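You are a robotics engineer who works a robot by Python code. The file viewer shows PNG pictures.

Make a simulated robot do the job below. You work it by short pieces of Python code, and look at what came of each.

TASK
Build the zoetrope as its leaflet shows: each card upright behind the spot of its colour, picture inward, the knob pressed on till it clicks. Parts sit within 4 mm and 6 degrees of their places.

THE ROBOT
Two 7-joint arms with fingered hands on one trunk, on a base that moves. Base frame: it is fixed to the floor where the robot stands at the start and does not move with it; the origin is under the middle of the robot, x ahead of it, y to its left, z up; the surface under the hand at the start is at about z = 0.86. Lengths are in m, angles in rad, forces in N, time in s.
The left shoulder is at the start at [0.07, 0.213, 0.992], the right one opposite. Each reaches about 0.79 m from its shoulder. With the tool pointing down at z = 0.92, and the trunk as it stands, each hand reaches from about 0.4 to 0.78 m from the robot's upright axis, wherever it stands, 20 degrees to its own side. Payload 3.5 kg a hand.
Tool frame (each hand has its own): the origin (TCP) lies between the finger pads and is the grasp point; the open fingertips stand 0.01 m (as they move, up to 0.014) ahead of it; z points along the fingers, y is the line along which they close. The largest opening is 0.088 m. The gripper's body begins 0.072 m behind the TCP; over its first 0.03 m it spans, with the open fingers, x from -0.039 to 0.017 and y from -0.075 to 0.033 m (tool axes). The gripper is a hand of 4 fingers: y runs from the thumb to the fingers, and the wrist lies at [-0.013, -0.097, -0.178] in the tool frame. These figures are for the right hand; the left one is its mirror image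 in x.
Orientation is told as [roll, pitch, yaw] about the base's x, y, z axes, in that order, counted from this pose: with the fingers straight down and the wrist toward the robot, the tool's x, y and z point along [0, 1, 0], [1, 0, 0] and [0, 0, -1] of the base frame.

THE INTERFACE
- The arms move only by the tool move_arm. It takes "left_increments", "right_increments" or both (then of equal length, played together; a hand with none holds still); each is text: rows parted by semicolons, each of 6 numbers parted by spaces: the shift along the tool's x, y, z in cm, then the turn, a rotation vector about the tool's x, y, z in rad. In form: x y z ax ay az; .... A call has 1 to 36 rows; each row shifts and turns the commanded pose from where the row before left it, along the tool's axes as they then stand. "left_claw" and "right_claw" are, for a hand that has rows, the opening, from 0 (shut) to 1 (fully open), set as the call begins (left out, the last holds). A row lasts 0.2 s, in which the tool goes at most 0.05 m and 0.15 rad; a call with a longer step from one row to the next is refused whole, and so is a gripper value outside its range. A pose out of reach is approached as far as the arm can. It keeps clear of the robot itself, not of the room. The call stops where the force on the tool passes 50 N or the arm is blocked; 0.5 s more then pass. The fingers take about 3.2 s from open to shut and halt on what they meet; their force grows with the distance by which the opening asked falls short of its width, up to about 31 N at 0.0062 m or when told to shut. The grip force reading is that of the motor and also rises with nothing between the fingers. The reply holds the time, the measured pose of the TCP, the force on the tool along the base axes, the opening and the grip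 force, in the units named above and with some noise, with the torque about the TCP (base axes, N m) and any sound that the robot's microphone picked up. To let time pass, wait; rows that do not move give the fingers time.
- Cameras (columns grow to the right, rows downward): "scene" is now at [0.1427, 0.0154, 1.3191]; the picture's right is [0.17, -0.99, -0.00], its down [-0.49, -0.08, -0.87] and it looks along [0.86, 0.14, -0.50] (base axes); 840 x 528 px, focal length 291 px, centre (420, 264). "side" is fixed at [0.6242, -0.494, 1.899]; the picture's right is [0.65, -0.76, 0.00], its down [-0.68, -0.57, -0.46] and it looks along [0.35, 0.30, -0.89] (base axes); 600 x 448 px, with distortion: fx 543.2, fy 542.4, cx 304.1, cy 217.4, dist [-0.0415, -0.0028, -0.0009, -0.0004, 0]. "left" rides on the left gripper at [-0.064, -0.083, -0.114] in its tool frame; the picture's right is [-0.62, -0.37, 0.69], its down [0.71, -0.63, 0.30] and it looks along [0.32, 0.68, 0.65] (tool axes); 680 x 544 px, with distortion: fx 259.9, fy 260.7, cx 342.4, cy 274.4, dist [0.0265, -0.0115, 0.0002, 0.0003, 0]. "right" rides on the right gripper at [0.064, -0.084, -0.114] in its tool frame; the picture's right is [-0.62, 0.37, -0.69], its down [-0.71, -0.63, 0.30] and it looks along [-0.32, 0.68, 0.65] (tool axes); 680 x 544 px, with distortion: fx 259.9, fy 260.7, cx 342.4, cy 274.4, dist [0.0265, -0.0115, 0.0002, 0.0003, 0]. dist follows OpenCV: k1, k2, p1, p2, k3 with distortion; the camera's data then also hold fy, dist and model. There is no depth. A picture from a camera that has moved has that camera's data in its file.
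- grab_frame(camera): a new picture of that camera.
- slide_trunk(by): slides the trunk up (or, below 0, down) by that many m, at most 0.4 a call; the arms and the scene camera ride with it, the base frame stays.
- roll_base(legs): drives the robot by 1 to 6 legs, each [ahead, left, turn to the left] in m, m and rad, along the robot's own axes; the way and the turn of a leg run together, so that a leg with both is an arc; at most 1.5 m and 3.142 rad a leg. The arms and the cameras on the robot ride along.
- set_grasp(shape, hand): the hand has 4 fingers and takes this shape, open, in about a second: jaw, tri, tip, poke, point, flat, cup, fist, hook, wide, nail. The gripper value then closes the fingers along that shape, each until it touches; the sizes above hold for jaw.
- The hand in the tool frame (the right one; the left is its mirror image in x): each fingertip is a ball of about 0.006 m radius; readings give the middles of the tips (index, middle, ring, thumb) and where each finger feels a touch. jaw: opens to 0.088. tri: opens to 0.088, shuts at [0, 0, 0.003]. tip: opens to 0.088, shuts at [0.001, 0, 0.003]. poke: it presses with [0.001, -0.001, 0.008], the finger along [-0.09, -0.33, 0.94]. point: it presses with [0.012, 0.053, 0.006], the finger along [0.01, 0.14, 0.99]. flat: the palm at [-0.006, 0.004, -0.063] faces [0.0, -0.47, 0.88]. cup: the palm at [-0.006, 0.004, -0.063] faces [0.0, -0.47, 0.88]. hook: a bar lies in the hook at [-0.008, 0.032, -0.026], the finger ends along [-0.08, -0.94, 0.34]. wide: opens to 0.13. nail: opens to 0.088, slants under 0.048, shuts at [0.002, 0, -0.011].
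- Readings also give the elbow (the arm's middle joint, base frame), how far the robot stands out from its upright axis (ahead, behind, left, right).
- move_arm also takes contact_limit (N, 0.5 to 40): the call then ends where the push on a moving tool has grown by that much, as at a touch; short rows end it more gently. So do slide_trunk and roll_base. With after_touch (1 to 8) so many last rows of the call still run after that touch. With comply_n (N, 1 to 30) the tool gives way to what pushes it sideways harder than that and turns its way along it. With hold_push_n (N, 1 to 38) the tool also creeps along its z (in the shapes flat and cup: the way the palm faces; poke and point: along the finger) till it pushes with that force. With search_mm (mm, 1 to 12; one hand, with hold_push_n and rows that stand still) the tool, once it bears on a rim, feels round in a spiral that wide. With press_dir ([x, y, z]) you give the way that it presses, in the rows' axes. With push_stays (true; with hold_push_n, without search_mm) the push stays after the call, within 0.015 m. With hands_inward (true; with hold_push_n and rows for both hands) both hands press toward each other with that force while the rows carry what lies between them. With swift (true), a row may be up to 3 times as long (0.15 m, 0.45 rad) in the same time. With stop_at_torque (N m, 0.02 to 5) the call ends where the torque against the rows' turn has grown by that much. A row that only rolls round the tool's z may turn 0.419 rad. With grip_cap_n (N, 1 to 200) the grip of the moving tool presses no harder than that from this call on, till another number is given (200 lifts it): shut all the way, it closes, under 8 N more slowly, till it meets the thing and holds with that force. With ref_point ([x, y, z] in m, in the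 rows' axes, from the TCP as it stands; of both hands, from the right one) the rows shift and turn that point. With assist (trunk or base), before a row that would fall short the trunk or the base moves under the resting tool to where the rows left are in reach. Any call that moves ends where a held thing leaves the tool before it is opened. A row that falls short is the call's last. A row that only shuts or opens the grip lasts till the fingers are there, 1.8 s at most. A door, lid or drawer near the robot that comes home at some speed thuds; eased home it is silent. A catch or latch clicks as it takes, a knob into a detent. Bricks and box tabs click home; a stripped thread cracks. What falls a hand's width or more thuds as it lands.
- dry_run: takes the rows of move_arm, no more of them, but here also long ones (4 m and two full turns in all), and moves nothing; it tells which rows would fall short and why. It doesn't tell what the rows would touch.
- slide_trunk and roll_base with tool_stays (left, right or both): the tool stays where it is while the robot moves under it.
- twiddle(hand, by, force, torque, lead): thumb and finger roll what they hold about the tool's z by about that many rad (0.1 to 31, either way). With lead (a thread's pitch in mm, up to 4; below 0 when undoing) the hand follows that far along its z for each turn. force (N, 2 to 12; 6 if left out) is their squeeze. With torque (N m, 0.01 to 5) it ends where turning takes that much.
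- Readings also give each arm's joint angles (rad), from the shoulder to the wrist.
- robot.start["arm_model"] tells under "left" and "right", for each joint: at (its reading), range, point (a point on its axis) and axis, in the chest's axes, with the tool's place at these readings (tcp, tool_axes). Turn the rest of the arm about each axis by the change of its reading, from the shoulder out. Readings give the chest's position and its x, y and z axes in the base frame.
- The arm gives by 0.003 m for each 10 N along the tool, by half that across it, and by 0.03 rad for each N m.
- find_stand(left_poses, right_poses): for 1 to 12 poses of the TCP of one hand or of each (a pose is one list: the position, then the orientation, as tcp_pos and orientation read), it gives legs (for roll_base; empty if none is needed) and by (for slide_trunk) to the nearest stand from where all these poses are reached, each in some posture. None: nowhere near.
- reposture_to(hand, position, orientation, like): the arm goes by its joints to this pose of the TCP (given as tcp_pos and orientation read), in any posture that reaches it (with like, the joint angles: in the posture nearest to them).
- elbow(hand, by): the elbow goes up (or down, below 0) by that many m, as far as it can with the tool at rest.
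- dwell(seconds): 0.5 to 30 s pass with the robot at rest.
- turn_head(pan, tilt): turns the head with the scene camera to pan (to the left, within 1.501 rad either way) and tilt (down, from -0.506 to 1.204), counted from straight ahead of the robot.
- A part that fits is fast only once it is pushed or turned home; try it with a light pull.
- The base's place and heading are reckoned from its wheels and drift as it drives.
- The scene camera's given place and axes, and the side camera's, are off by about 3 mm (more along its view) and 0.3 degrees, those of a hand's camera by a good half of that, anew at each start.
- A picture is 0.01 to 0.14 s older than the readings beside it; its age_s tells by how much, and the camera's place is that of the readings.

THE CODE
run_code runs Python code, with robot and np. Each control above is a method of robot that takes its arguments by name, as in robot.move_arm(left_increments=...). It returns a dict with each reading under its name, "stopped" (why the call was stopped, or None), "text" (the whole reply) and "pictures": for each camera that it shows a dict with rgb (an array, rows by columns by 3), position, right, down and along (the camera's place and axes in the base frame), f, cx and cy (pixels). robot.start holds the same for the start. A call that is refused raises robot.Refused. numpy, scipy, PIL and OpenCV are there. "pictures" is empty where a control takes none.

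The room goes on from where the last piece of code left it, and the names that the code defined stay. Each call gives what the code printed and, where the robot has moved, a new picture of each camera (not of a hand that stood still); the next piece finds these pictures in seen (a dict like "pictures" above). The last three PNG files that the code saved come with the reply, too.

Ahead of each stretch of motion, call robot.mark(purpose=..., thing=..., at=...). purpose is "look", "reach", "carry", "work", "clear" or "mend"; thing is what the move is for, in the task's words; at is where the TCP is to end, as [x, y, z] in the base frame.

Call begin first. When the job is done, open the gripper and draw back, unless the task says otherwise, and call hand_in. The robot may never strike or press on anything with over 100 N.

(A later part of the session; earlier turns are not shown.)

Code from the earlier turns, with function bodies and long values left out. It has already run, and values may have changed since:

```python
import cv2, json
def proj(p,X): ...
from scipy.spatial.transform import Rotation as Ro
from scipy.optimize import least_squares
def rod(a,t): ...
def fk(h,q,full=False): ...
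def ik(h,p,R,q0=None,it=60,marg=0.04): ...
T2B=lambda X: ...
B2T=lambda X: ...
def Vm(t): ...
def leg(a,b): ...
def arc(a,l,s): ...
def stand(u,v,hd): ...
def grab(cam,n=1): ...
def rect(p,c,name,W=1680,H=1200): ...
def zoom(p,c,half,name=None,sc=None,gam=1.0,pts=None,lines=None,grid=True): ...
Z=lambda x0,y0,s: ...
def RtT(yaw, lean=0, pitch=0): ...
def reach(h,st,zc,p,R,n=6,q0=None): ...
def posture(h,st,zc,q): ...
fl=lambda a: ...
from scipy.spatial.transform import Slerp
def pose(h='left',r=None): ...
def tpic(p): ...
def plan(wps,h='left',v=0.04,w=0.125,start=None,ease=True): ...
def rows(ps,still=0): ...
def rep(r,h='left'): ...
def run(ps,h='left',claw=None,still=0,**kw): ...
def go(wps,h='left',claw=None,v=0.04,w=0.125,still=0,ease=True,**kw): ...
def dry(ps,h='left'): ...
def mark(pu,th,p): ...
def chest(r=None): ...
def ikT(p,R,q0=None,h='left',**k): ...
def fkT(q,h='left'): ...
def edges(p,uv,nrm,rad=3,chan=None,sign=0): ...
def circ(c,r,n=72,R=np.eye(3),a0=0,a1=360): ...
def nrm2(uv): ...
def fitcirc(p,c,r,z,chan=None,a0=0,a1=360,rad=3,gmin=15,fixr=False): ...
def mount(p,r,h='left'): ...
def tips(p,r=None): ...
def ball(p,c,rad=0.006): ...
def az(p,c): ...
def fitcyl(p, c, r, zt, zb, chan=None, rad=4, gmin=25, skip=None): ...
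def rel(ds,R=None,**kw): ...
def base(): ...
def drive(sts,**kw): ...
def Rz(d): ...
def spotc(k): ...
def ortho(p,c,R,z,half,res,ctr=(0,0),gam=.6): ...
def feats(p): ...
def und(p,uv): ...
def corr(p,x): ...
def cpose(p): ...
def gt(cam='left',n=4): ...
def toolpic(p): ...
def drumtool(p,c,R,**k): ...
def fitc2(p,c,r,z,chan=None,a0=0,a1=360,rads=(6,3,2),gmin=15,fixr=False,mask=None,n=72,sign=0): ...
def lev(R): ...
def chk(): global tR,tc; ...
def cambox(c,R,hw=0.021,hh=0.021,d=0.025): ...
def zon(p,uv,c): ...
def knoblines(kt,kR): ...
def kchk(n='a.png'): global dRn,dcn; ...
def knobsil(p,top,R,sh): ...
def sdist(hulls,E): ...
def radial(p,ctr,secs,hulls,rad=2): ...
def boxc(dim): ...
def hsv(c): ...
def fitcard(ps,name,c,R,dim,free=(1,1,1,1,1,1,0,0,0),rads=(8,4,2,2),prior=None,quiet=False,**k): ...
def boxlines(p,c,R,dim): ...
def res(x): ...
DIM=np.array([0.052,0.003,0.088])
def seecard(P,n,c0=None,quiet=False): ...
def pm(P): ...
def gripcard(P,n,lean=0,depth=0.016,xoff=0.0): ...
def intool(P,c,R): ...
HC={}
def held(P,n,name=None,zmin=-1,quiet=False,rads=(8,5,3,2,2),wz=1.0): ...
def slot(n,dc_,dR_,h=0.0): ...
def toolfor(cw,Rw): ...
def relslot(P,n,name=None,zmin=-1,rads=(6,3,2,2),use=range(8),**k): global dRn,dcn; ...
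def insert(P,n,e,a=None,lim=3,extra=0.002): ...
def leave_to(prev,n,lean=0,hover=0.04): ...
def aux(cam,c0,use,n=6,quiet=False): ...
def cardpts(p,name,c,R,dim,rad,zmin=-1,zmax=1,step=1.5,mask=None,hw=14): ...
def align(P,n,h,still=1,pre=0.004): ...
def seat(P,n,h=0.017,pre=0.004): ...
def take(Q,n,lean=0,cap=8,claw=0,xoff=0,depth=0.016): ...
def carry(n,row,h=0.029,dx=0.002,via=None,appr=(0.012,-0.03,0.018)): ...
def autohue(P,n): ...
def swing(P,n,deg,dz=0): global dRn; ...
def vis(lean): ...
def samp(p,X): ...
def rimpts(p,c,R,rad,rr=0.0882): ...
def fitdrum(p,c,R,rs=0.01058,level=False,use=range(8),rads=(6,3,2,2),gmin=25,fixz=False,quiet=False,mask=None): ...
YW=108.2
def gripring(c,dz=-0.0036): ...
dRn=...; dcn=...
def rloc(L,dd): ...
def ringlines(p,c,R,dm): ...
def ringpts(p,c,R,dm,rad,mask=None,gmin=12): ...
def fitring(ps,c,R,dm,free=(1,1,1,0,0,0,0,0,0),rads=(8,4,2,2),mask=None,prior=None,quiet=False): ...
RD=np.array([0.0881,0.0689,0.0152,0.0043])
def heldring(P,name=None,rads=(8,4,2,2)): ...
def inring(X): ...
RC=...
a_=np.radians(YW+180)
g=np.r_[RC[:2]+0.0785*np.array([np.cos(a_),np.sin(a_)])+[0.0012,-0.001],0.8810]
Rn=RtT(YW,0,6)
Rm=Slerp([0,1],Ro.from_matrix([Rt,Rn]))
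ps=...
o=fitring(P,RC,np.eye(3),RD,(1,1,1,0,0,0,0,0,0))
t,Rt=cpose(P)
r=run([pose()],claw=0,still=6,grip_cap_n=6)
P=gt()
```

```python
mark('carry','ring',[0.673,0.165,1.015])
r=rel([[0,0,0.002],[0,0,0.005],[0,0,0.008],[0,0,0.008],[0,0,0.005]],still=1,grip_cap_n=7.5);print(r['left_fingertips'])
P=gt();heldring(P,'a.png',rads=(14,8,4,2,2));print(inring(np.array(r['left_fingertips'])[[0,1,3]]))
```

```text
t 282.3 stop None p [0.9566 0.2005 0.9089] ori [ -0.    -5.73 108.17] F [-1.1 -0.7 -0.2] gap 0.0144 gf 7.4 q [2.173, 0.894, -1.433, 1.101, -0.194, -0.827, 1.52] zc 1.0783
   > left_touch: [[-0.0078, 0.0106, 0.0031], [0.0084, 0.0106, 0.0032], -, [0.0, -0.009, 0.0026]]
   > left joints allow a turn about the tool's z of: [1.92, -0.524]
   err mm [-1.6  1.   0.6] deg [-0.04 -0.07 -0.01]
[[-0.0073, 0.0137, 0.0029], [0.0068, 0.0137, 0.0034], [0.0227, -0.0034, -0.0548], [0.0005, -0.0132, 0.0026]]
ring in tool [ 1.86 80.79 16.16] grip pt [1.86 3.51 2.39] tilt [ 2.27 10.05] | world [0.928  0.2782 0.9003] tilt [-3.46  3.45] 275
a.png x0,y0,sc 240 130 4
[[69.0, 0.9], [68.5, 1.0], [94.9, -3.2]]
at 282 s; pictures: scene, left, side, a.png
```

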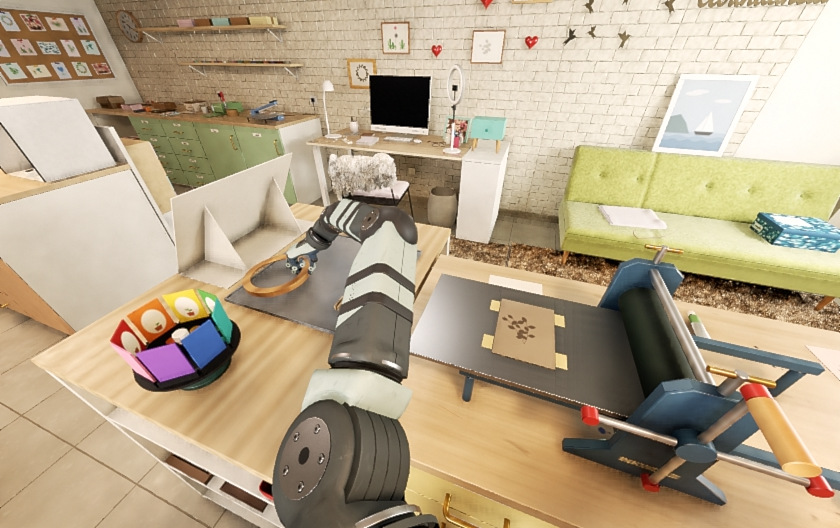

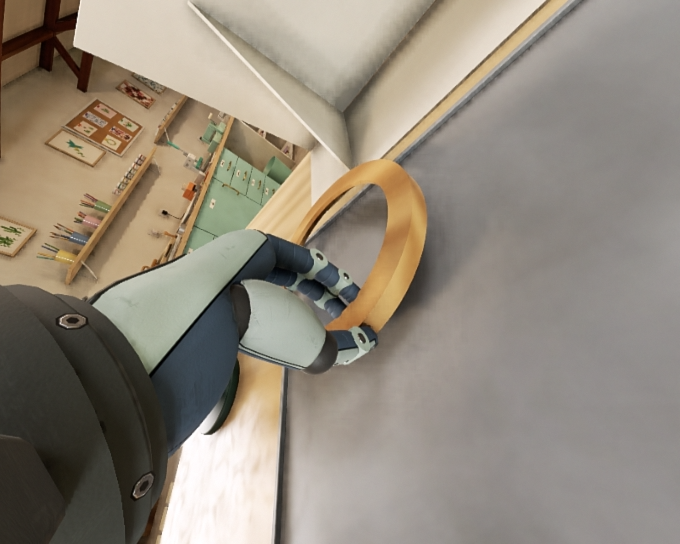

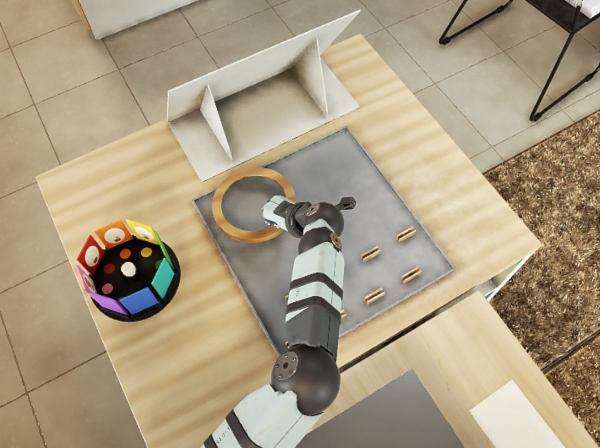

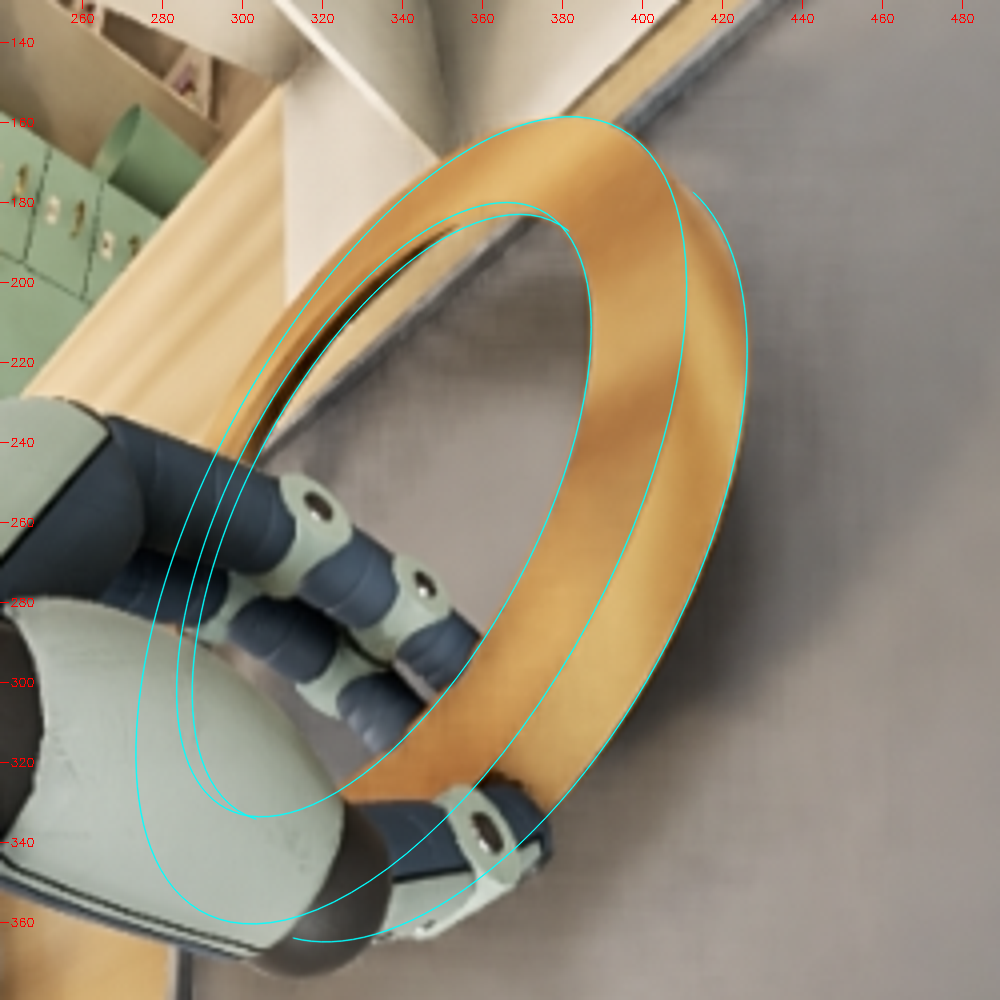

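```python
# dims: Ro, Ri, h, t, Rs ; curves: (radius idx, depth idx or -1, outward sign, facing sign)
CV=[(0,-1,1,-1),(0,2,1,1),(1,-1,-1,-1),(1,3,-1,1),(4,2,-1,1)]
def rloc(L,dd):
    d=np.r_[dd,0];k=L[:,2].astype(int);C_=np.array(CV)[k];return np.c_[L[:,:2]*d[C_[:,0]][:,None],-d[C_[:,1]]]
def ringpts(p,c,R,dm,rad,mask=None,gmin=14):
    o=R.T@(p['position']-c);L=[];E=[];N=[];Hh,Ww=p['rgb'].shape[:2];u=circ([0,0,0],1,241)
    UV=[proj(p,rloc(np.c_[u[:,:2],np.full(241,k)],dm)@R.T+c) for k in range(5)]
    for k,(ri,zi,sg,fs) in enumerate(CV):
        Lk=np.c_[u[:,:2],np.full(241,k)];l=rloc(Lk,dm);uv=UV[k];n=nrm2(uv)
        n*=np.sign(((proj(p,(l+u*0.001)@R.T+c)-uv)*n).sum(1))[:,None]*sg
        v=(((o-l)*u).sum(1)*sg*fs>0.004)&(uv[:,0]>6)&(uv[:,1]>6)&(uv[:,0]<Ww-7)&(uv[:,1]<Hh-7)
        Y=rloc(np.c_[u[:,:2],np.full(241,3)],dm);Y=Y+(Y-o)*((dm[2]-dm[3])/(o[2]+dm[3]));w=np.hypot(Y[:,0],Y[:,1])-dm[4]
        e,g=edges(p,uv,n,rad,chan=None)
        if k==3:
            e2,g2=edges(p,uv,n,rad,chan=(1,.5,0),sign=-1);m_=w>0;e[m_]=e2[m_];g[m_]=g2[m_];v&=(w<-0.002)|(w>0.004)
        if k==4:
            e,g=edges(p,uv,n,rad,chan=(.5,.5,.5),sign=1);v&=w>0.004
        ci=samp(p,e-1.6*n);sat=(ci[:,0]-ci[:,2])/(ci[:,0]+8)
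        ok=v&(g>gmin)&((k==4)|((sat>0.4)&(ci[:,1]>ci[:,2])&(ci[:,1]>0.45*ci[:,0])&(ci[:,1]<0.86*ci[:,0])))
        if mask is not None:ok&=mask(e)
        L+=[Lk[ok]];E+=[e[ok]];N+=[n[ok]]
    return tuple(map(np.vstack,(L,E,N)))
def fitring(ps,c,R,dm,free=(1,1,1,1,1,0,0,0,0,0),rads=(8,4,2,2),mask=None,prior=None,quiet=False):
    if isinstance(ps,dict):ps=[ps]
    c=np.array(c,float);dm=np.array(dm,float);fr=np.array(free,bool);scl=np.r_[[1e-3]*3,[1e-2]*2,[1e-3]*5];x=np.zeros(fr.sum())
    def un(y):
        x=np.zeros(10);x[fr]=y;x*=scl;return c+x[:3],R@Ro.from_rotvec([*x[3:5],0]).as_matrix(),dm+x[5:]
    for rad in rads:
        ob=[ringpts(p,*un(x),rad,mask) for p in ps]
        def res(y):
            cc,RR,dd=un(y);o=[((proj(p,rloc(L,dd)@RR.T+cc)-E)*N).sum(1) for p,(L,E,N) in zip(ps,ob)]
            fs=0.4 if rad<=2 else 1.5;e=np.concatenate(o)/fs;e=np.sign(e)*np.sqrt(np.log1p(e*e))*.5
            return np.r_[e,y*0.005,prior(cc,RR) if prior else []]
        s=least_squares(res,x,jac='3-point');x=s.x
    cc,RR,dd=un(x)
    if not quiet:print('ring',cc,'tilt',np.degrees(RR[:2,2]).round(2),dd*1e3,'n',[np.bincount(o[0][:,2].astype(int),minlength=5) for o in ob],'res',(np.median(abs(s.fun))*.8).round(3))
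    return cc,RR,dd,ob
HMK=np.ones((544,680),np.uint8);cv2.fillPoly(HMK,[np.array([(0,280),(100,280),(225,226),(266,227),(304,244),(328,245),(338,264),(353,268),(356,283),(364,289),(345,313),(324,330),(366,320),(380,328),(382,350),(330,378),(240,360),(170,544),(0,544)])],0)
hmask=lambda e:HMK[np.clip(e[:,1].round().astype(int),0,543),np.clip(e[:,0].round().astype(int),0,679)]>0
RD=np.array([0.0881,0.0689,0.0152,0.0043,0.084])
def heldring(P,name=None,rads=(6,4,2,2)):
    T_=toolpic(P);o=fitring(T_,*HC['ring'],RD,rads=rads,quiet=True,mask=hmask);HC['ring']=o[:2];c,R=o[:2];t,Rt=cpose(P)
    print('ring in tool',(c*1e3).round(2),'grip pt',((c-R[:,1]*0.0785)*1e3).round(2),'tilt',np.degrees(R[:2,2]).round(2),'| world',t+Rt@c,'tilt',np.degrees((Rt@R)[:2,2]).round(2),len(o[3][0][0]))
    if name:zoom(P,(365,265),125,name,4,lines=ringlines(T_,*o[:3]))
    return t+Rt@c,Rt@R
P=gt(n=8);Pl=P;heldring(P);heldring(P,'a.png');print(inring(np.array(r['left_fingertips'])[[0,1,3]]))
o=fitring(toolpic(P),*HC['ring'],RD,(1,1,1,1,1,0,1,1,1,1),rads=(2,2,2),mask=hmask)
zoom(P,(335,210),50,'b.png',10,gam=.6,pts=o[3][0][1])
```

```text
ring in tool [ 2.07 79.98 12.82] grip pt [2.05 2.48 0.29] tilt [0.24 9.14] | world [0.9282 0.2771 0.9035] tilt [-1.26  3.21] 278
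ring in tool [ 2.07 79.98 12.82] grip pt [2.05 2.48 0.29] tilt [0.24 9.14] | world [0.9282 0.2771 0.9035] tilt [-1.26  3.21] 278
a.png x0,y0,sc 240 140 4
[[67.7, -0.8], [67.1, -1.3], [93.6, -4.8]]
ring [0.0022 0.0782 0.0115] tilt [0.22 9.44] [88.1    68.9919 14.7285  4.1476 83.9051] n [array([78, 51, 48, 58, 41])] res 0.103
b.png x0,y0,sc 285 160 10
at 282 s; pictures: a.png, b.png
```

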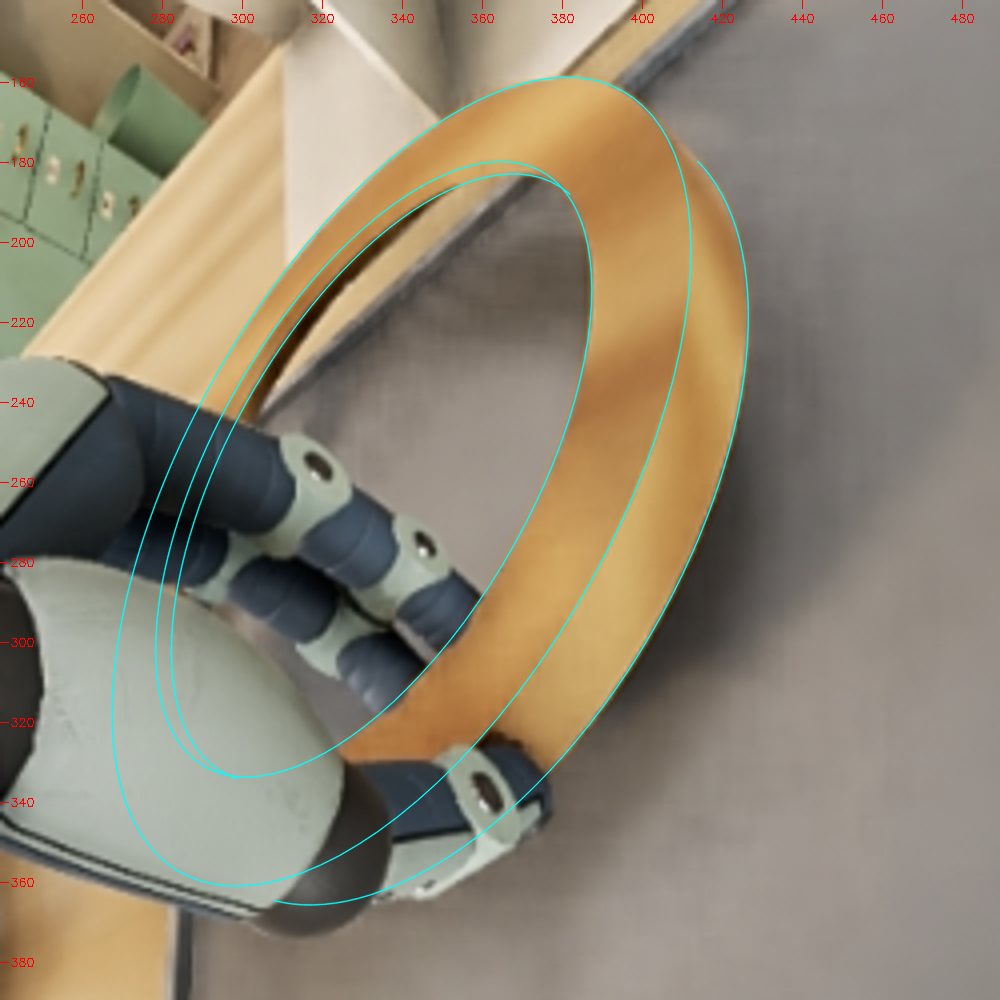

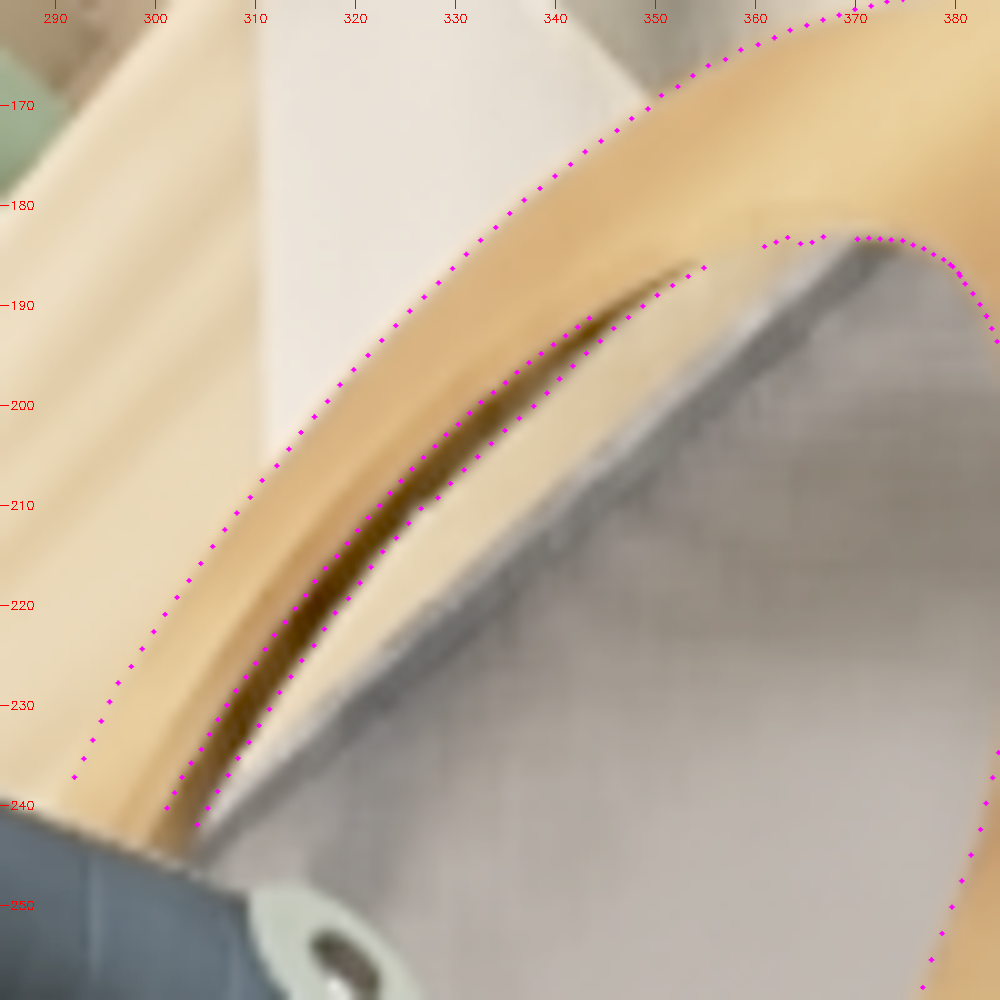

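```python
RD=np.array([0.088,0.069,0.0148,0.0041,0.084]);heldring(P)
def toolring(cw,up=(0,0,1)):
    c,R=HC['ring'];R1=RtT(YW,0,9.3);z_=R1@R[:,2];Rt=Ro.from_rotvec(np.cross(z_,up)).as_matrix()@R1;return np.array(cw)-Rt@c,Rt
pt,Rn=toolring([0.650,0.2405,1.042]);p,R=pose()
ps=plan([(p+[-0.018,-0.012,0.085],Rn),(np.r_[p[:2]+[-0.085,-0.025],1.06],Rn),(pt+[0.04,0,0.016],Rn),(pt,Rn)],v=0.026)
d=robot.dry_run(left_increments=rows(ps+[(pt-[0,0,0.03],Rn)]));print(d['text'],len(ps))
if 'every row' in d['text']:
    mark('carry','ring',pt-[0,0,0.027]);r=run(ps,still=1);print(r['left_fingertips'])
    P=gt(n=6);cw,Rw=heldring(P);dcn,dRn=fitdrum(P,dcn,dRn)
    zoom(P,(385,270),130,'a.png',4,gam=.7,lines=ringlines(P,cw,Rw,RD)+sum([boxlines(P,*slot(n,dcn,dRn),DIM) for n in ('teal','green','blue')],[]))
    print('ring in drum',((cw-dcn)@dRn*1e3).round(1),np.degrees((dRn.T@Rw)[:2,2]).round(2))
```

```text
ring in tool [ 2.16 78.01 11.29] grip pt [ 2.15  0.59 -1.69] tilt [0.24 9.48] | world [0.9288 0.275  0.9048] tilt [-1.36  3.53] 276
every row is in reach
left fingertips at the last pose, as now bent (base frame): [[0.701, -0.061, 1.01], [0.686, -0.061, 1.009], [0.67, -0.087, 1.064], [0.692, -0.088, 1.006]] 18
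t 286.2 stop None p [0.6784 0.1656 1.0396] ori [  0.46  -9.57 108.35] F [ 0.2  0.1 -0.8] gap 0.0147 gf 7.0 q [2.386, 0.403, -2.131, 2.169, -0.36, -0.325, 0.932] zc 1.0796
   > left_touch: [[-0.0072, 0.0103, 0.0032], [0.0077, 0.0102, 0.0025], -, [-0.0007, -0.0082, 0.0025]]
   > left joints allow a turn about the tool's z of: [1.222, -1.92]
   err mm [ 1.8 -0.7 -0.6] deg [-0.02  0.22  0.22]
[[-0.0073, 0.0137, 0.0029], [0.0069, 0.0137, 0.003], [0.0227, -0.0034, -0.0548], [-0.0001, -0.0139, 0.0028]]
ring in tool [ 1.68 78.24 10.58] grip pt [ 1.66  0.61 -1.09] tilt [0.63 8.52] | world [0.6516 0.2398 1.0433] tilt [ 0.29 -0.92] 243
drum [0.6496 0.2403 0.9233] [ 0.26  0.41 41.31] res 0.085 [4, 0, 0, 0, 10, 0, 0, 2, 74]
a.png x0,y0,sc 255 140 4
ring in drum [  0.9  -0.6 120. ] [-0.52 -0.42]
at 286 s; pictures: scene, left, side, a.png
```

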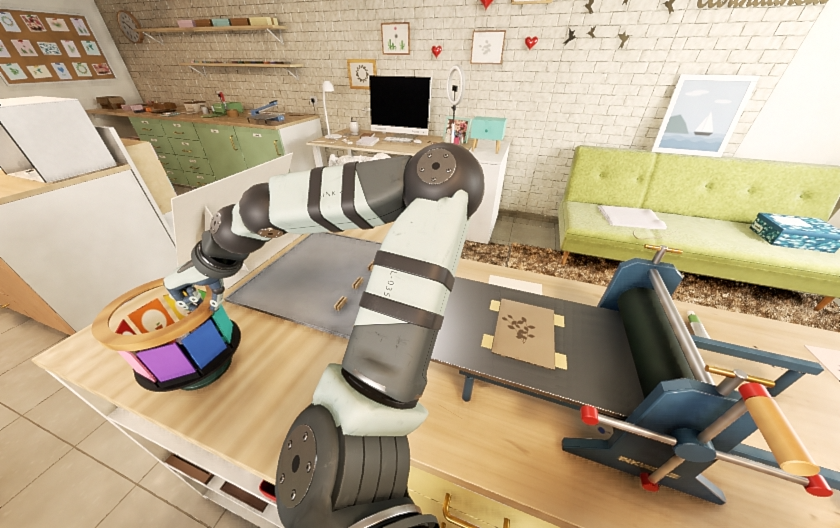

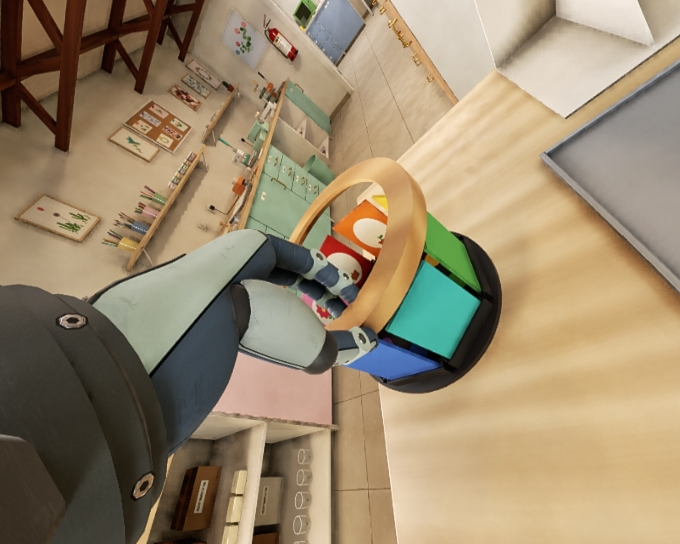

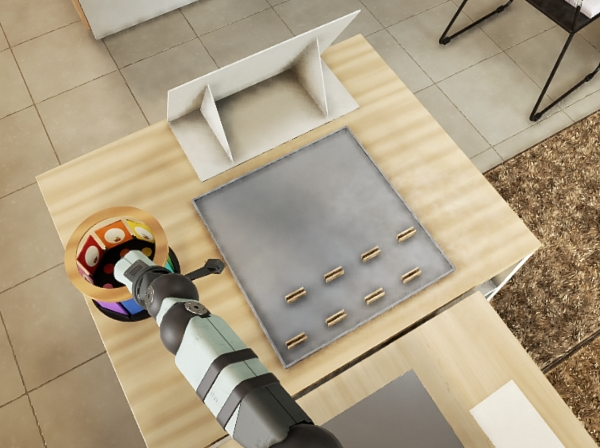

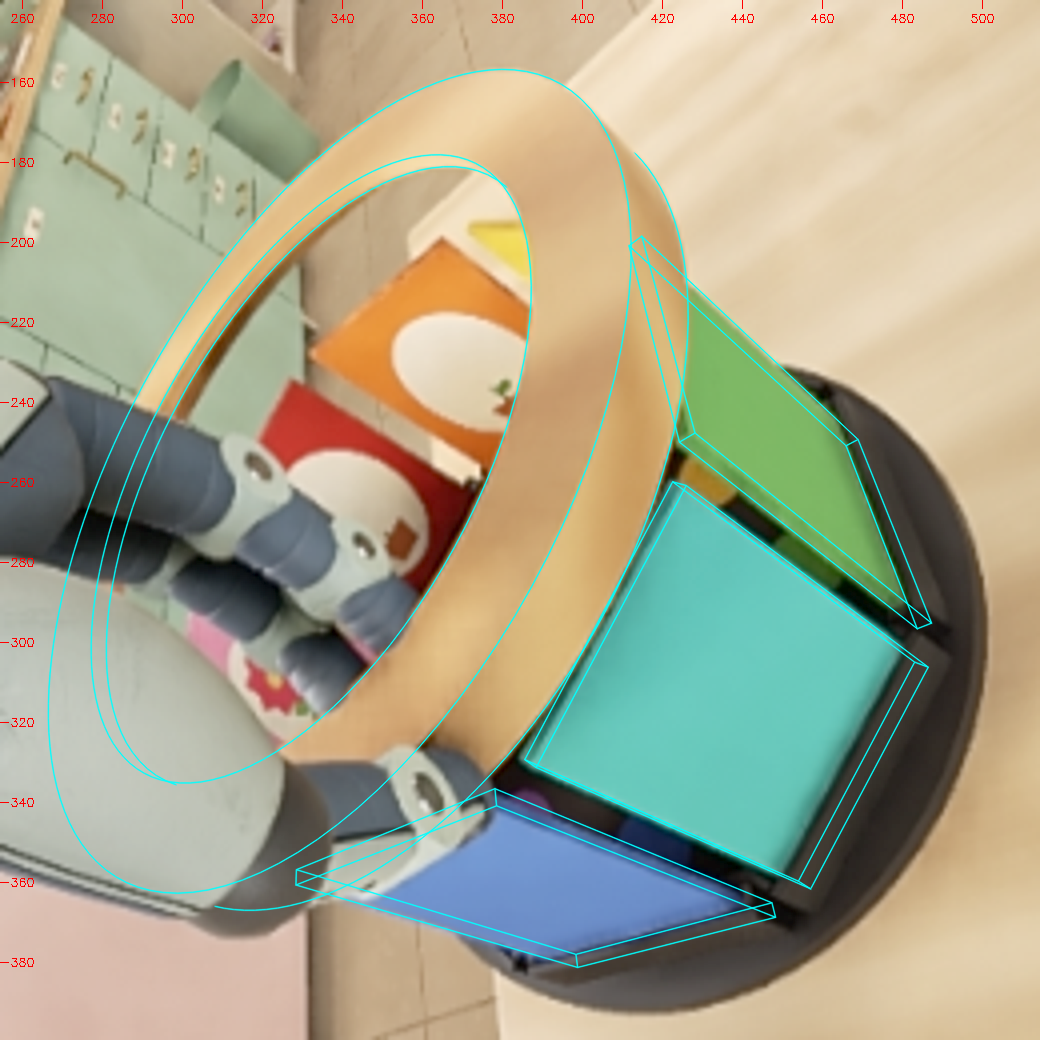

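```python
def sidechk(zr,name=None,Rr_=np.eye(3)):
    s_=gt('side',8);dc_,dR_=fitdrum(s_,[0.6595,0.241,0.9225],Rz(42.3),level=True,fixz=True,rads=(2,2))
    o=fitring(s_,[0.6605,0.241,0.9225+zr],Rr_,RD,(1,1,0,0,0,0,0,0,0,0),rads=(3,2,2));print('side: ring - drum mm',((o[0]-dc_)*1e3).round(1))
    fitring(s_,o[0],Rr_,RD,(1,1,0,0,0,1,1,0,0,0),rads=(2,2))
    if name:zoom(s_,(122,264),64,name,8,lines=ringlines(s_,*o[:3])+[proj(s_,circ(dc_,0.0882))])
    return s_
s_=sidechk(0.120,'a.png',Rw)
for n in ('teal','green','blue','orange','red'):
    c_,R_=slot(n,dcn,dRn)
    try:
        o=fitcard(P,n,c_,R_,DIM,(0,0,0,1,0,0,0,0,0),zmin=0.02,rads=(3,2,2),quiet=True);print(n,'top lean inward mm',round((R_.T@o[1])[1,2]*88,1))
    except Exception as ex:print(n,ex)
```

```text
drum [0.6593 0.2413 0.9225] [-0.    0.   42.47] res 0.11 [23, 22, 16, 17, 0, 0, 0, 3, 53]
ring [0.6606 0.2413 1.0425] tilt [ 0.29 -0.92] [88.  69.  14.8  4.1 84. ] n [array([134,  59,  72, 116,   0])] res 0.156
side: ring - drum mm [  1.3  -0.1 120. ]
ring [0.6606 0.2413 1.0425] tilt [ 0.29 -0.92] [88.0479 68.6074 14.8     4.1    84.    ] n [array([134,  59,  71, 115,   0])] res 0.123
a.png x0,y0,sc 58 200 8
teal top lean inward mm -1.9
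green top lean inward mm 0.8
blue top lean inward mm -1.3
orange top lean inward mm -0.1
red top lean inward mm 1.4
at 286 s; pictures: a.png
```

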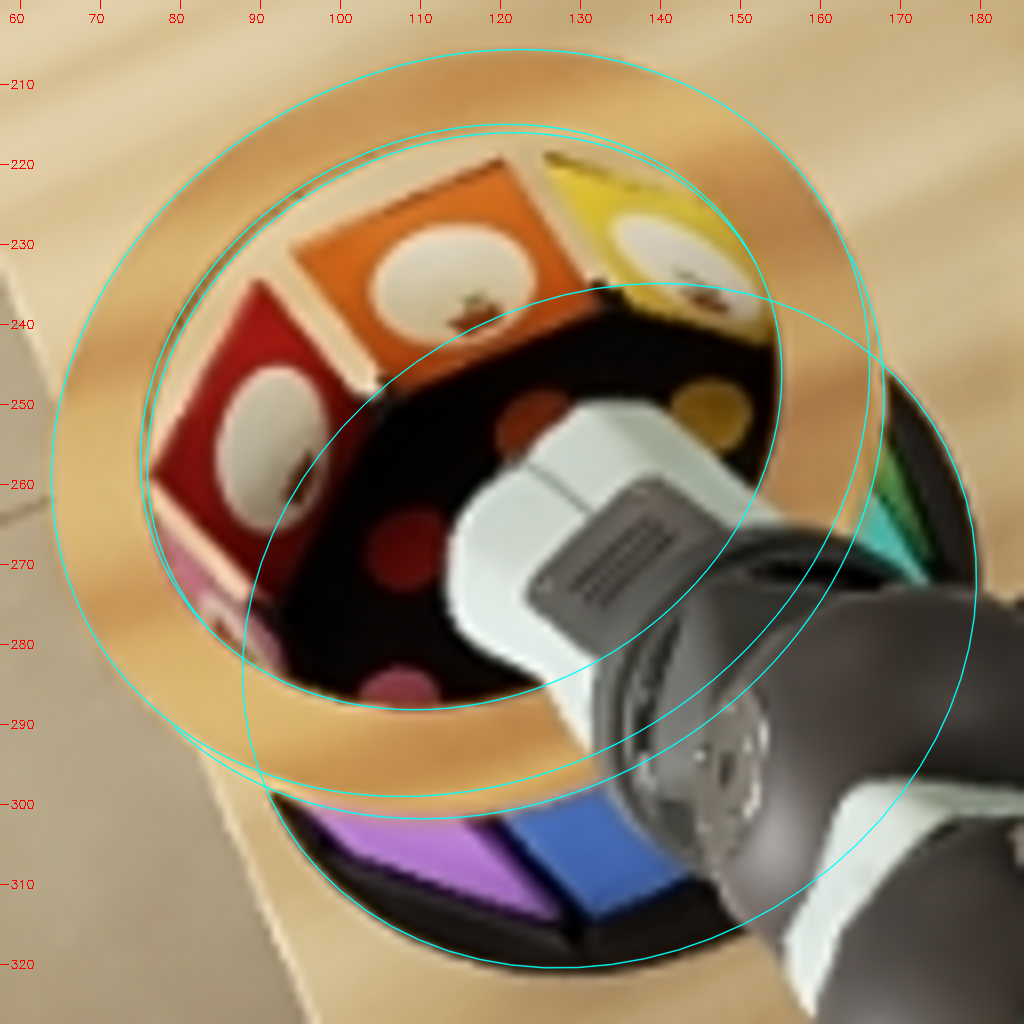

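```python
t,Rt=cpose(P);pt,Rn=toolring(dcn+[0.0009,-0.0008,0.107])
r=run(plan([(pt+[0,0,0.005],Rn),(pt,Rn)],start=(t,Rt),v=0.006),still=1)
def ringmeas(name):
    global P,cw,Rw,dcn,dRn
    P=gt(n=6);cw,Rw=heldring(P,rads=(4,3,2,2));dcn,dRn=fitdrum(P,dcn,dRn,use=(),rads=(4,2,2));dRn=dRn@Rz(41.1-np.degrees(np.arctan2(dRn[1,0],dRn[0,0])))
    zoom(P,(375,270),130,name,4,gam=.7,lines=ringlines(P,cw,Rw,RD)+sum([boxlines(P,*slot(n,dcn,dRn),DIM) for n in ('teal','orange','red')],[]))
    print('ring - drum',((cw-dcn)*1e3).round(1),'in drum',((cw-dcn)@dRn*1e3).round(1),np.degrees((dRn.T@Rw)[:2,2]).round(2))
    sidechk((cw-dcn)[2],'c.png',Rw)
ringmeas('a.png')
```

```text
t 287.3 stop None p [0.6751 0.1644 1.0268] ori [  0.52  -8.65 108.06] F [-0.3 -1.4 -0.6] gap 0.0147 gf 7.6 q [2.4, 0.419, -2.121, 2.185, -0.361, -0.291, 0.93] zc 1.0796
   > left_touch: [[-0.0077, 0.0105, 0.0029], [0.0072, 0.0095, 0.0033], -, [-0.0012, -0.009, 0.0033]]
   > left joints allow a turn about the tool's z of: [1.222, -1.745]
   err mm [-1.7 -0.6 -2.3] deg [ 0.13 -0.08 -0.06]
ring in tool [ 1.76 78.02 10.49] grip pt [ 1.73  0.4  -1.23] tilt [0.65 8.55] | world [0.6494 0.2405 1.0303] tilt [-0.13 -0.13] 238
Traceback (most recent call last):
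  File "code124", line 5, in ringmeas
    P=gt(n=6);cw,Rw=heldring(P,rads=(4,3,2,2));dcn,dRn=fitdrum(P,dcn,dRn,use=(),rads=(4,2,2));dRn=dRn@Rz(41.1-np.degrees(np.arctan2(dRn[1,0],dRn[0,0])))
                                                       ~~~~~~~^^^^^^^^^^^^^^^^^^^^^^^^^^^^^^^
  File "code106", line 31, in fitdrum
    s=least_squares(res,np.zeros(6),loss='cauchy',f_scale=0.3 if rad<=2 else 1.,x_scale=[1e-3]*3+[1e-2]*3);c,R=un(s.x)
  File "code106", line 30, in res
    cc,RR=un(x);return np.r_[((proj(p,L@RR.T+cc)-E)*N).sum(1),RR[:2,2]*10]
                               ~~~~^^^^^^^^^^^^^
  File "code2", line 18, in proj
    uv,_=cv2.projectPoints(Xc,np.zeros(3),np.zeros(3),K,d); return uv[:,0,:]
                                                                   ~~^^^^^^^
TypeError: 'NoneType' object is not subscriptable
at 287 s; pictures: scene, left, side
```

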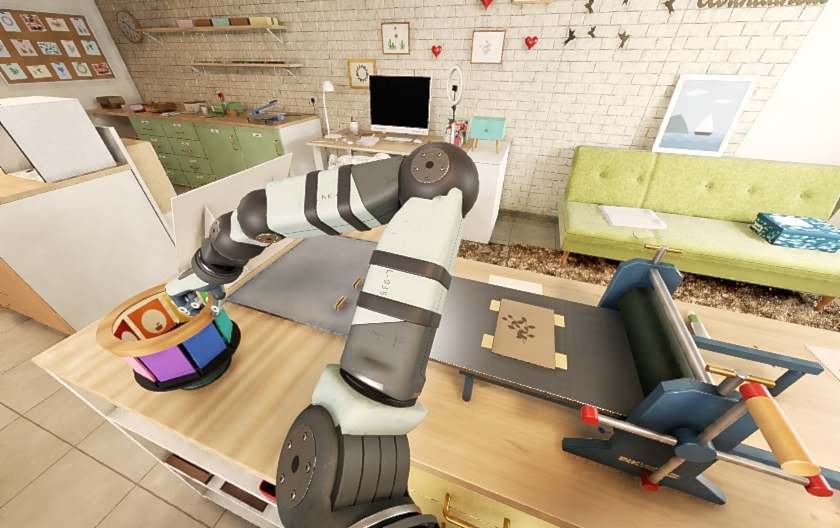

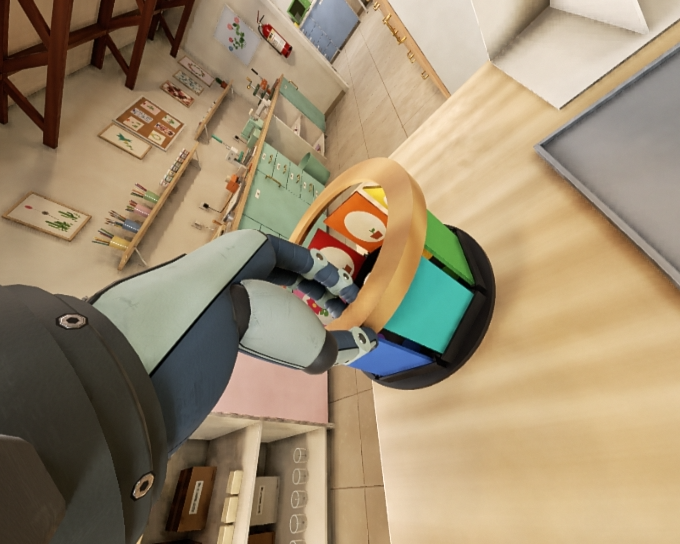

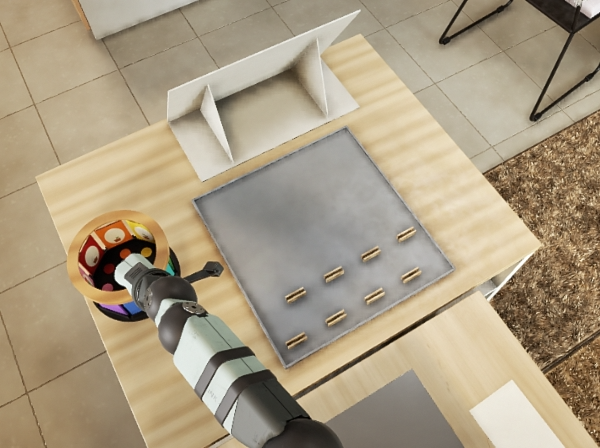

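```python
def fitrim(p,c,R):
    c=np.array(c,float)
    for rad in (4,2,2):
        L,E,N=rimpts(p,c,R,rad);s=least_squares(lambda x:((proj(p,L@R.T+c+x*1e-3)-E)*N).sum(1),np.zeros(3),loss='cauchy',f_scale=0.4);c=c+s.x*1e-3
    print('rim',c,len(L),np.median(abs(s.fun)).round(3));return c
def ringmeas(name):
    global P,cw,Rw,dcn
    P=gt(n=6);cw,Rw=heldring(P,rads=(4,3,2,2));dcn=fitrim(P,dcn,dRn)
    zoom(P,(375,270),130,name,4,gam=.7,lines=ringlines(P,cw,Rw,RD)+sum([boxlines(P,*slot(n,dcn,dRn),DIM) for n in ('teal','orange','red')],[]))
    print('ring - drum',((cw-dcn)*1e3).round(1),'in drum',((cw-dcn)@dRn*1e3).round(1),np.degrees((dRn.T@Rw)[:2,2]).round(2))
    sidechk((cw-dcn)[2],'c.png',Rw)
print(dcn);ringmeas('a.png')
```

```text
[0.6496 0.2403 0.9233]
ring in tool [ 1.76 78.02 10.49] grip pt [ 1.73  0.4  -1.23] tilt [0.65 8.55] | world [0.6494 0.2405 1.0303] tilt [-0.14 -0.13] 237
rim [0.6487 0.2409 0.923 ] 72 0.07
a.png x0,y0,sc 245 140 4
ring - drum [  0.7  -0.4 107.4] in drum [ -0.    0.1 107.4] [-0.32  0.46]
drum [0.6593 0.2414 0.9225] [-0.    0.   42.49] res 0.104 [30, 28, 16, 21, 0, 0, 0, 9, 52]
ring [0.6592 0.2415 1.0299] tilt [-0.14 -0.13] [88.  69.  14.8  4.1 84. ] n [array([131,  61,  75, 127,   0])] res 0.199
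side: ring - drum mm [ -0.1   0.1 107.4]
ring [0.6592 0.2412 1.0299] tilt [-0.14 -0.13] [88.0133 68.438  14.8     4.1    84.    ] n [array([129,  61,  74, 125,   0])] res 0.151
c.png x0,y0,sc 58 200 8
at 287 s; pictures: a.png, c.png
```

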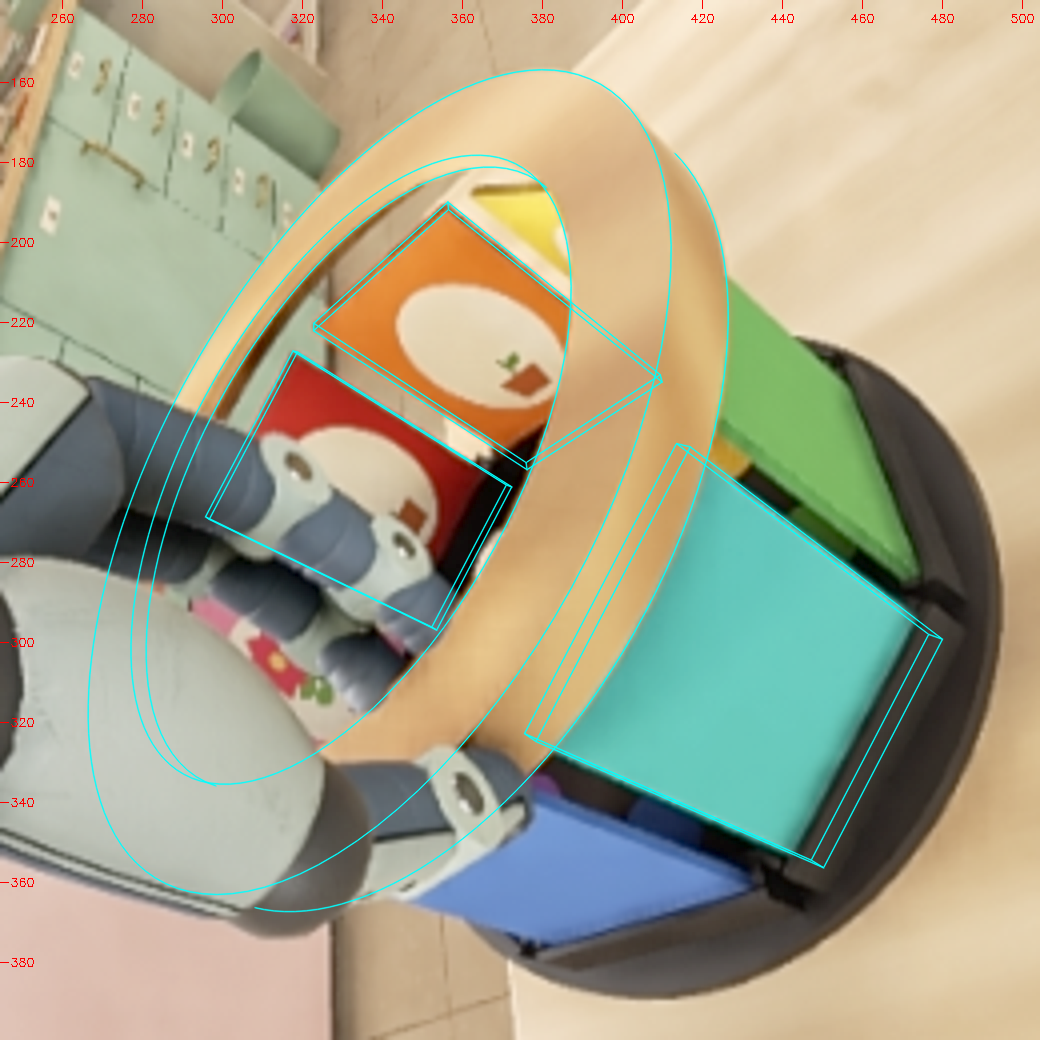

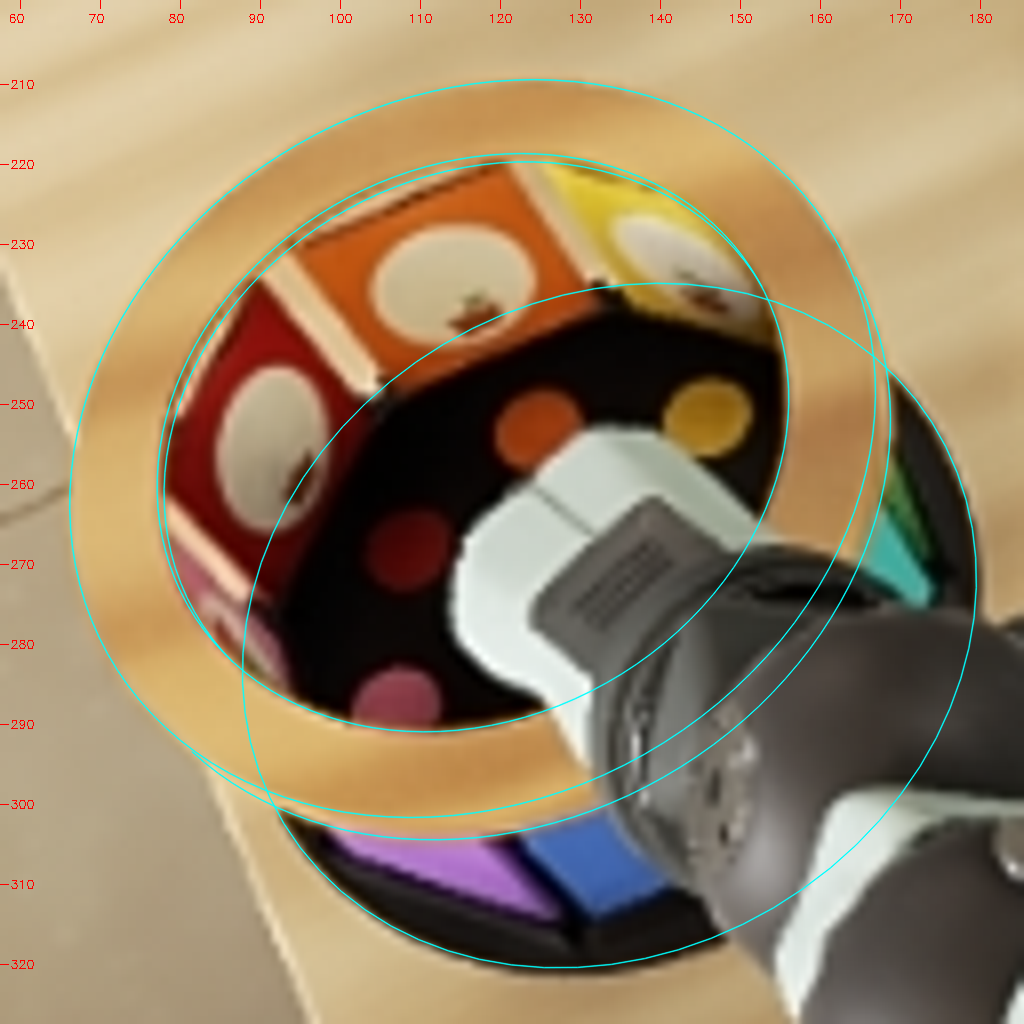

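```python
r=rel([[0.0003,-0.0003,-0.0012]]+[[0,0,-0.0024]]*5+[[0,0,-0.0012]]*2,contact_limit=2,still=1);print(r['left_fingertips'])
ringmeas('a.png')
```

```text
t 289.5 stop None p [0.676  0.1634 1.0127] ori [  0.4   -8.65 108.06] F [ 0.1 -0.3 -0.1] gap 0.0147 gf 7.7 q [2.389, 0.438, -2.082, 2.211, -0.349, -0.246, 0.951] zc 1.0796
   > left_touch: [[-0.0084, 0.0106, 0.0032], [0.007, 0.0097, 0.0026], -, [-0.0016, -0.0106, 0.0022]]
   > left joints allow a turn about the tool's z of: [1.222, -1.745]
   err mm [ 0.6 -0.7  1.5] deg [ 0.04 -0.11 -0.02]
[[-0.0073, 0.0137, 0.0029], [0.0069, 0.0137, 0.003], [0.0227, -0.0034, -0.0548], [-0.0001, -0.0139, 0.0028]]
ring in tool [ 1.8  78.06  9.38] grip pt [ 1.76  0.32 -1.52] tilt [0.54 7.95] | world [0.6481 0.2386 1.0154] tilt [ 0.18 -0.66] 219
rim [0.6479 0.2404 0.9216] 67 0.101
a.png x0,y0,sc 245 140 4
ring - drum [ 0.2 -1.9 93.8] in drum [-1.3 -0.7 93.8] [-0.44 -0.15]
drum [0.6592 0.2415 0.9225] [-0.    0.   42.21] res 0.11 [38, 40, 25, 27, 7, 0, 0, 11, 51]
ring [0.6588 0.2397 1.0163] tilt [ 0.18 -0.66] [88.  69.  14.8  4.1 84. ] n [array([131,  59,  75, 117,   0])] res 0.182
side: ring - drum mm [-0.4 -1.8 93.8]
ring [0.6588 0.2396 1.0163] tilt [ 0.18 -0.66] [88.0397 68.813  14.8     4.1    84.    ] n [array([131,  59,  74, 117,   0])] res 0.171
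c.png x0,y0,sc 58 200 8
at 290 s; pictures: scene, left, side, a.png, c.png
```

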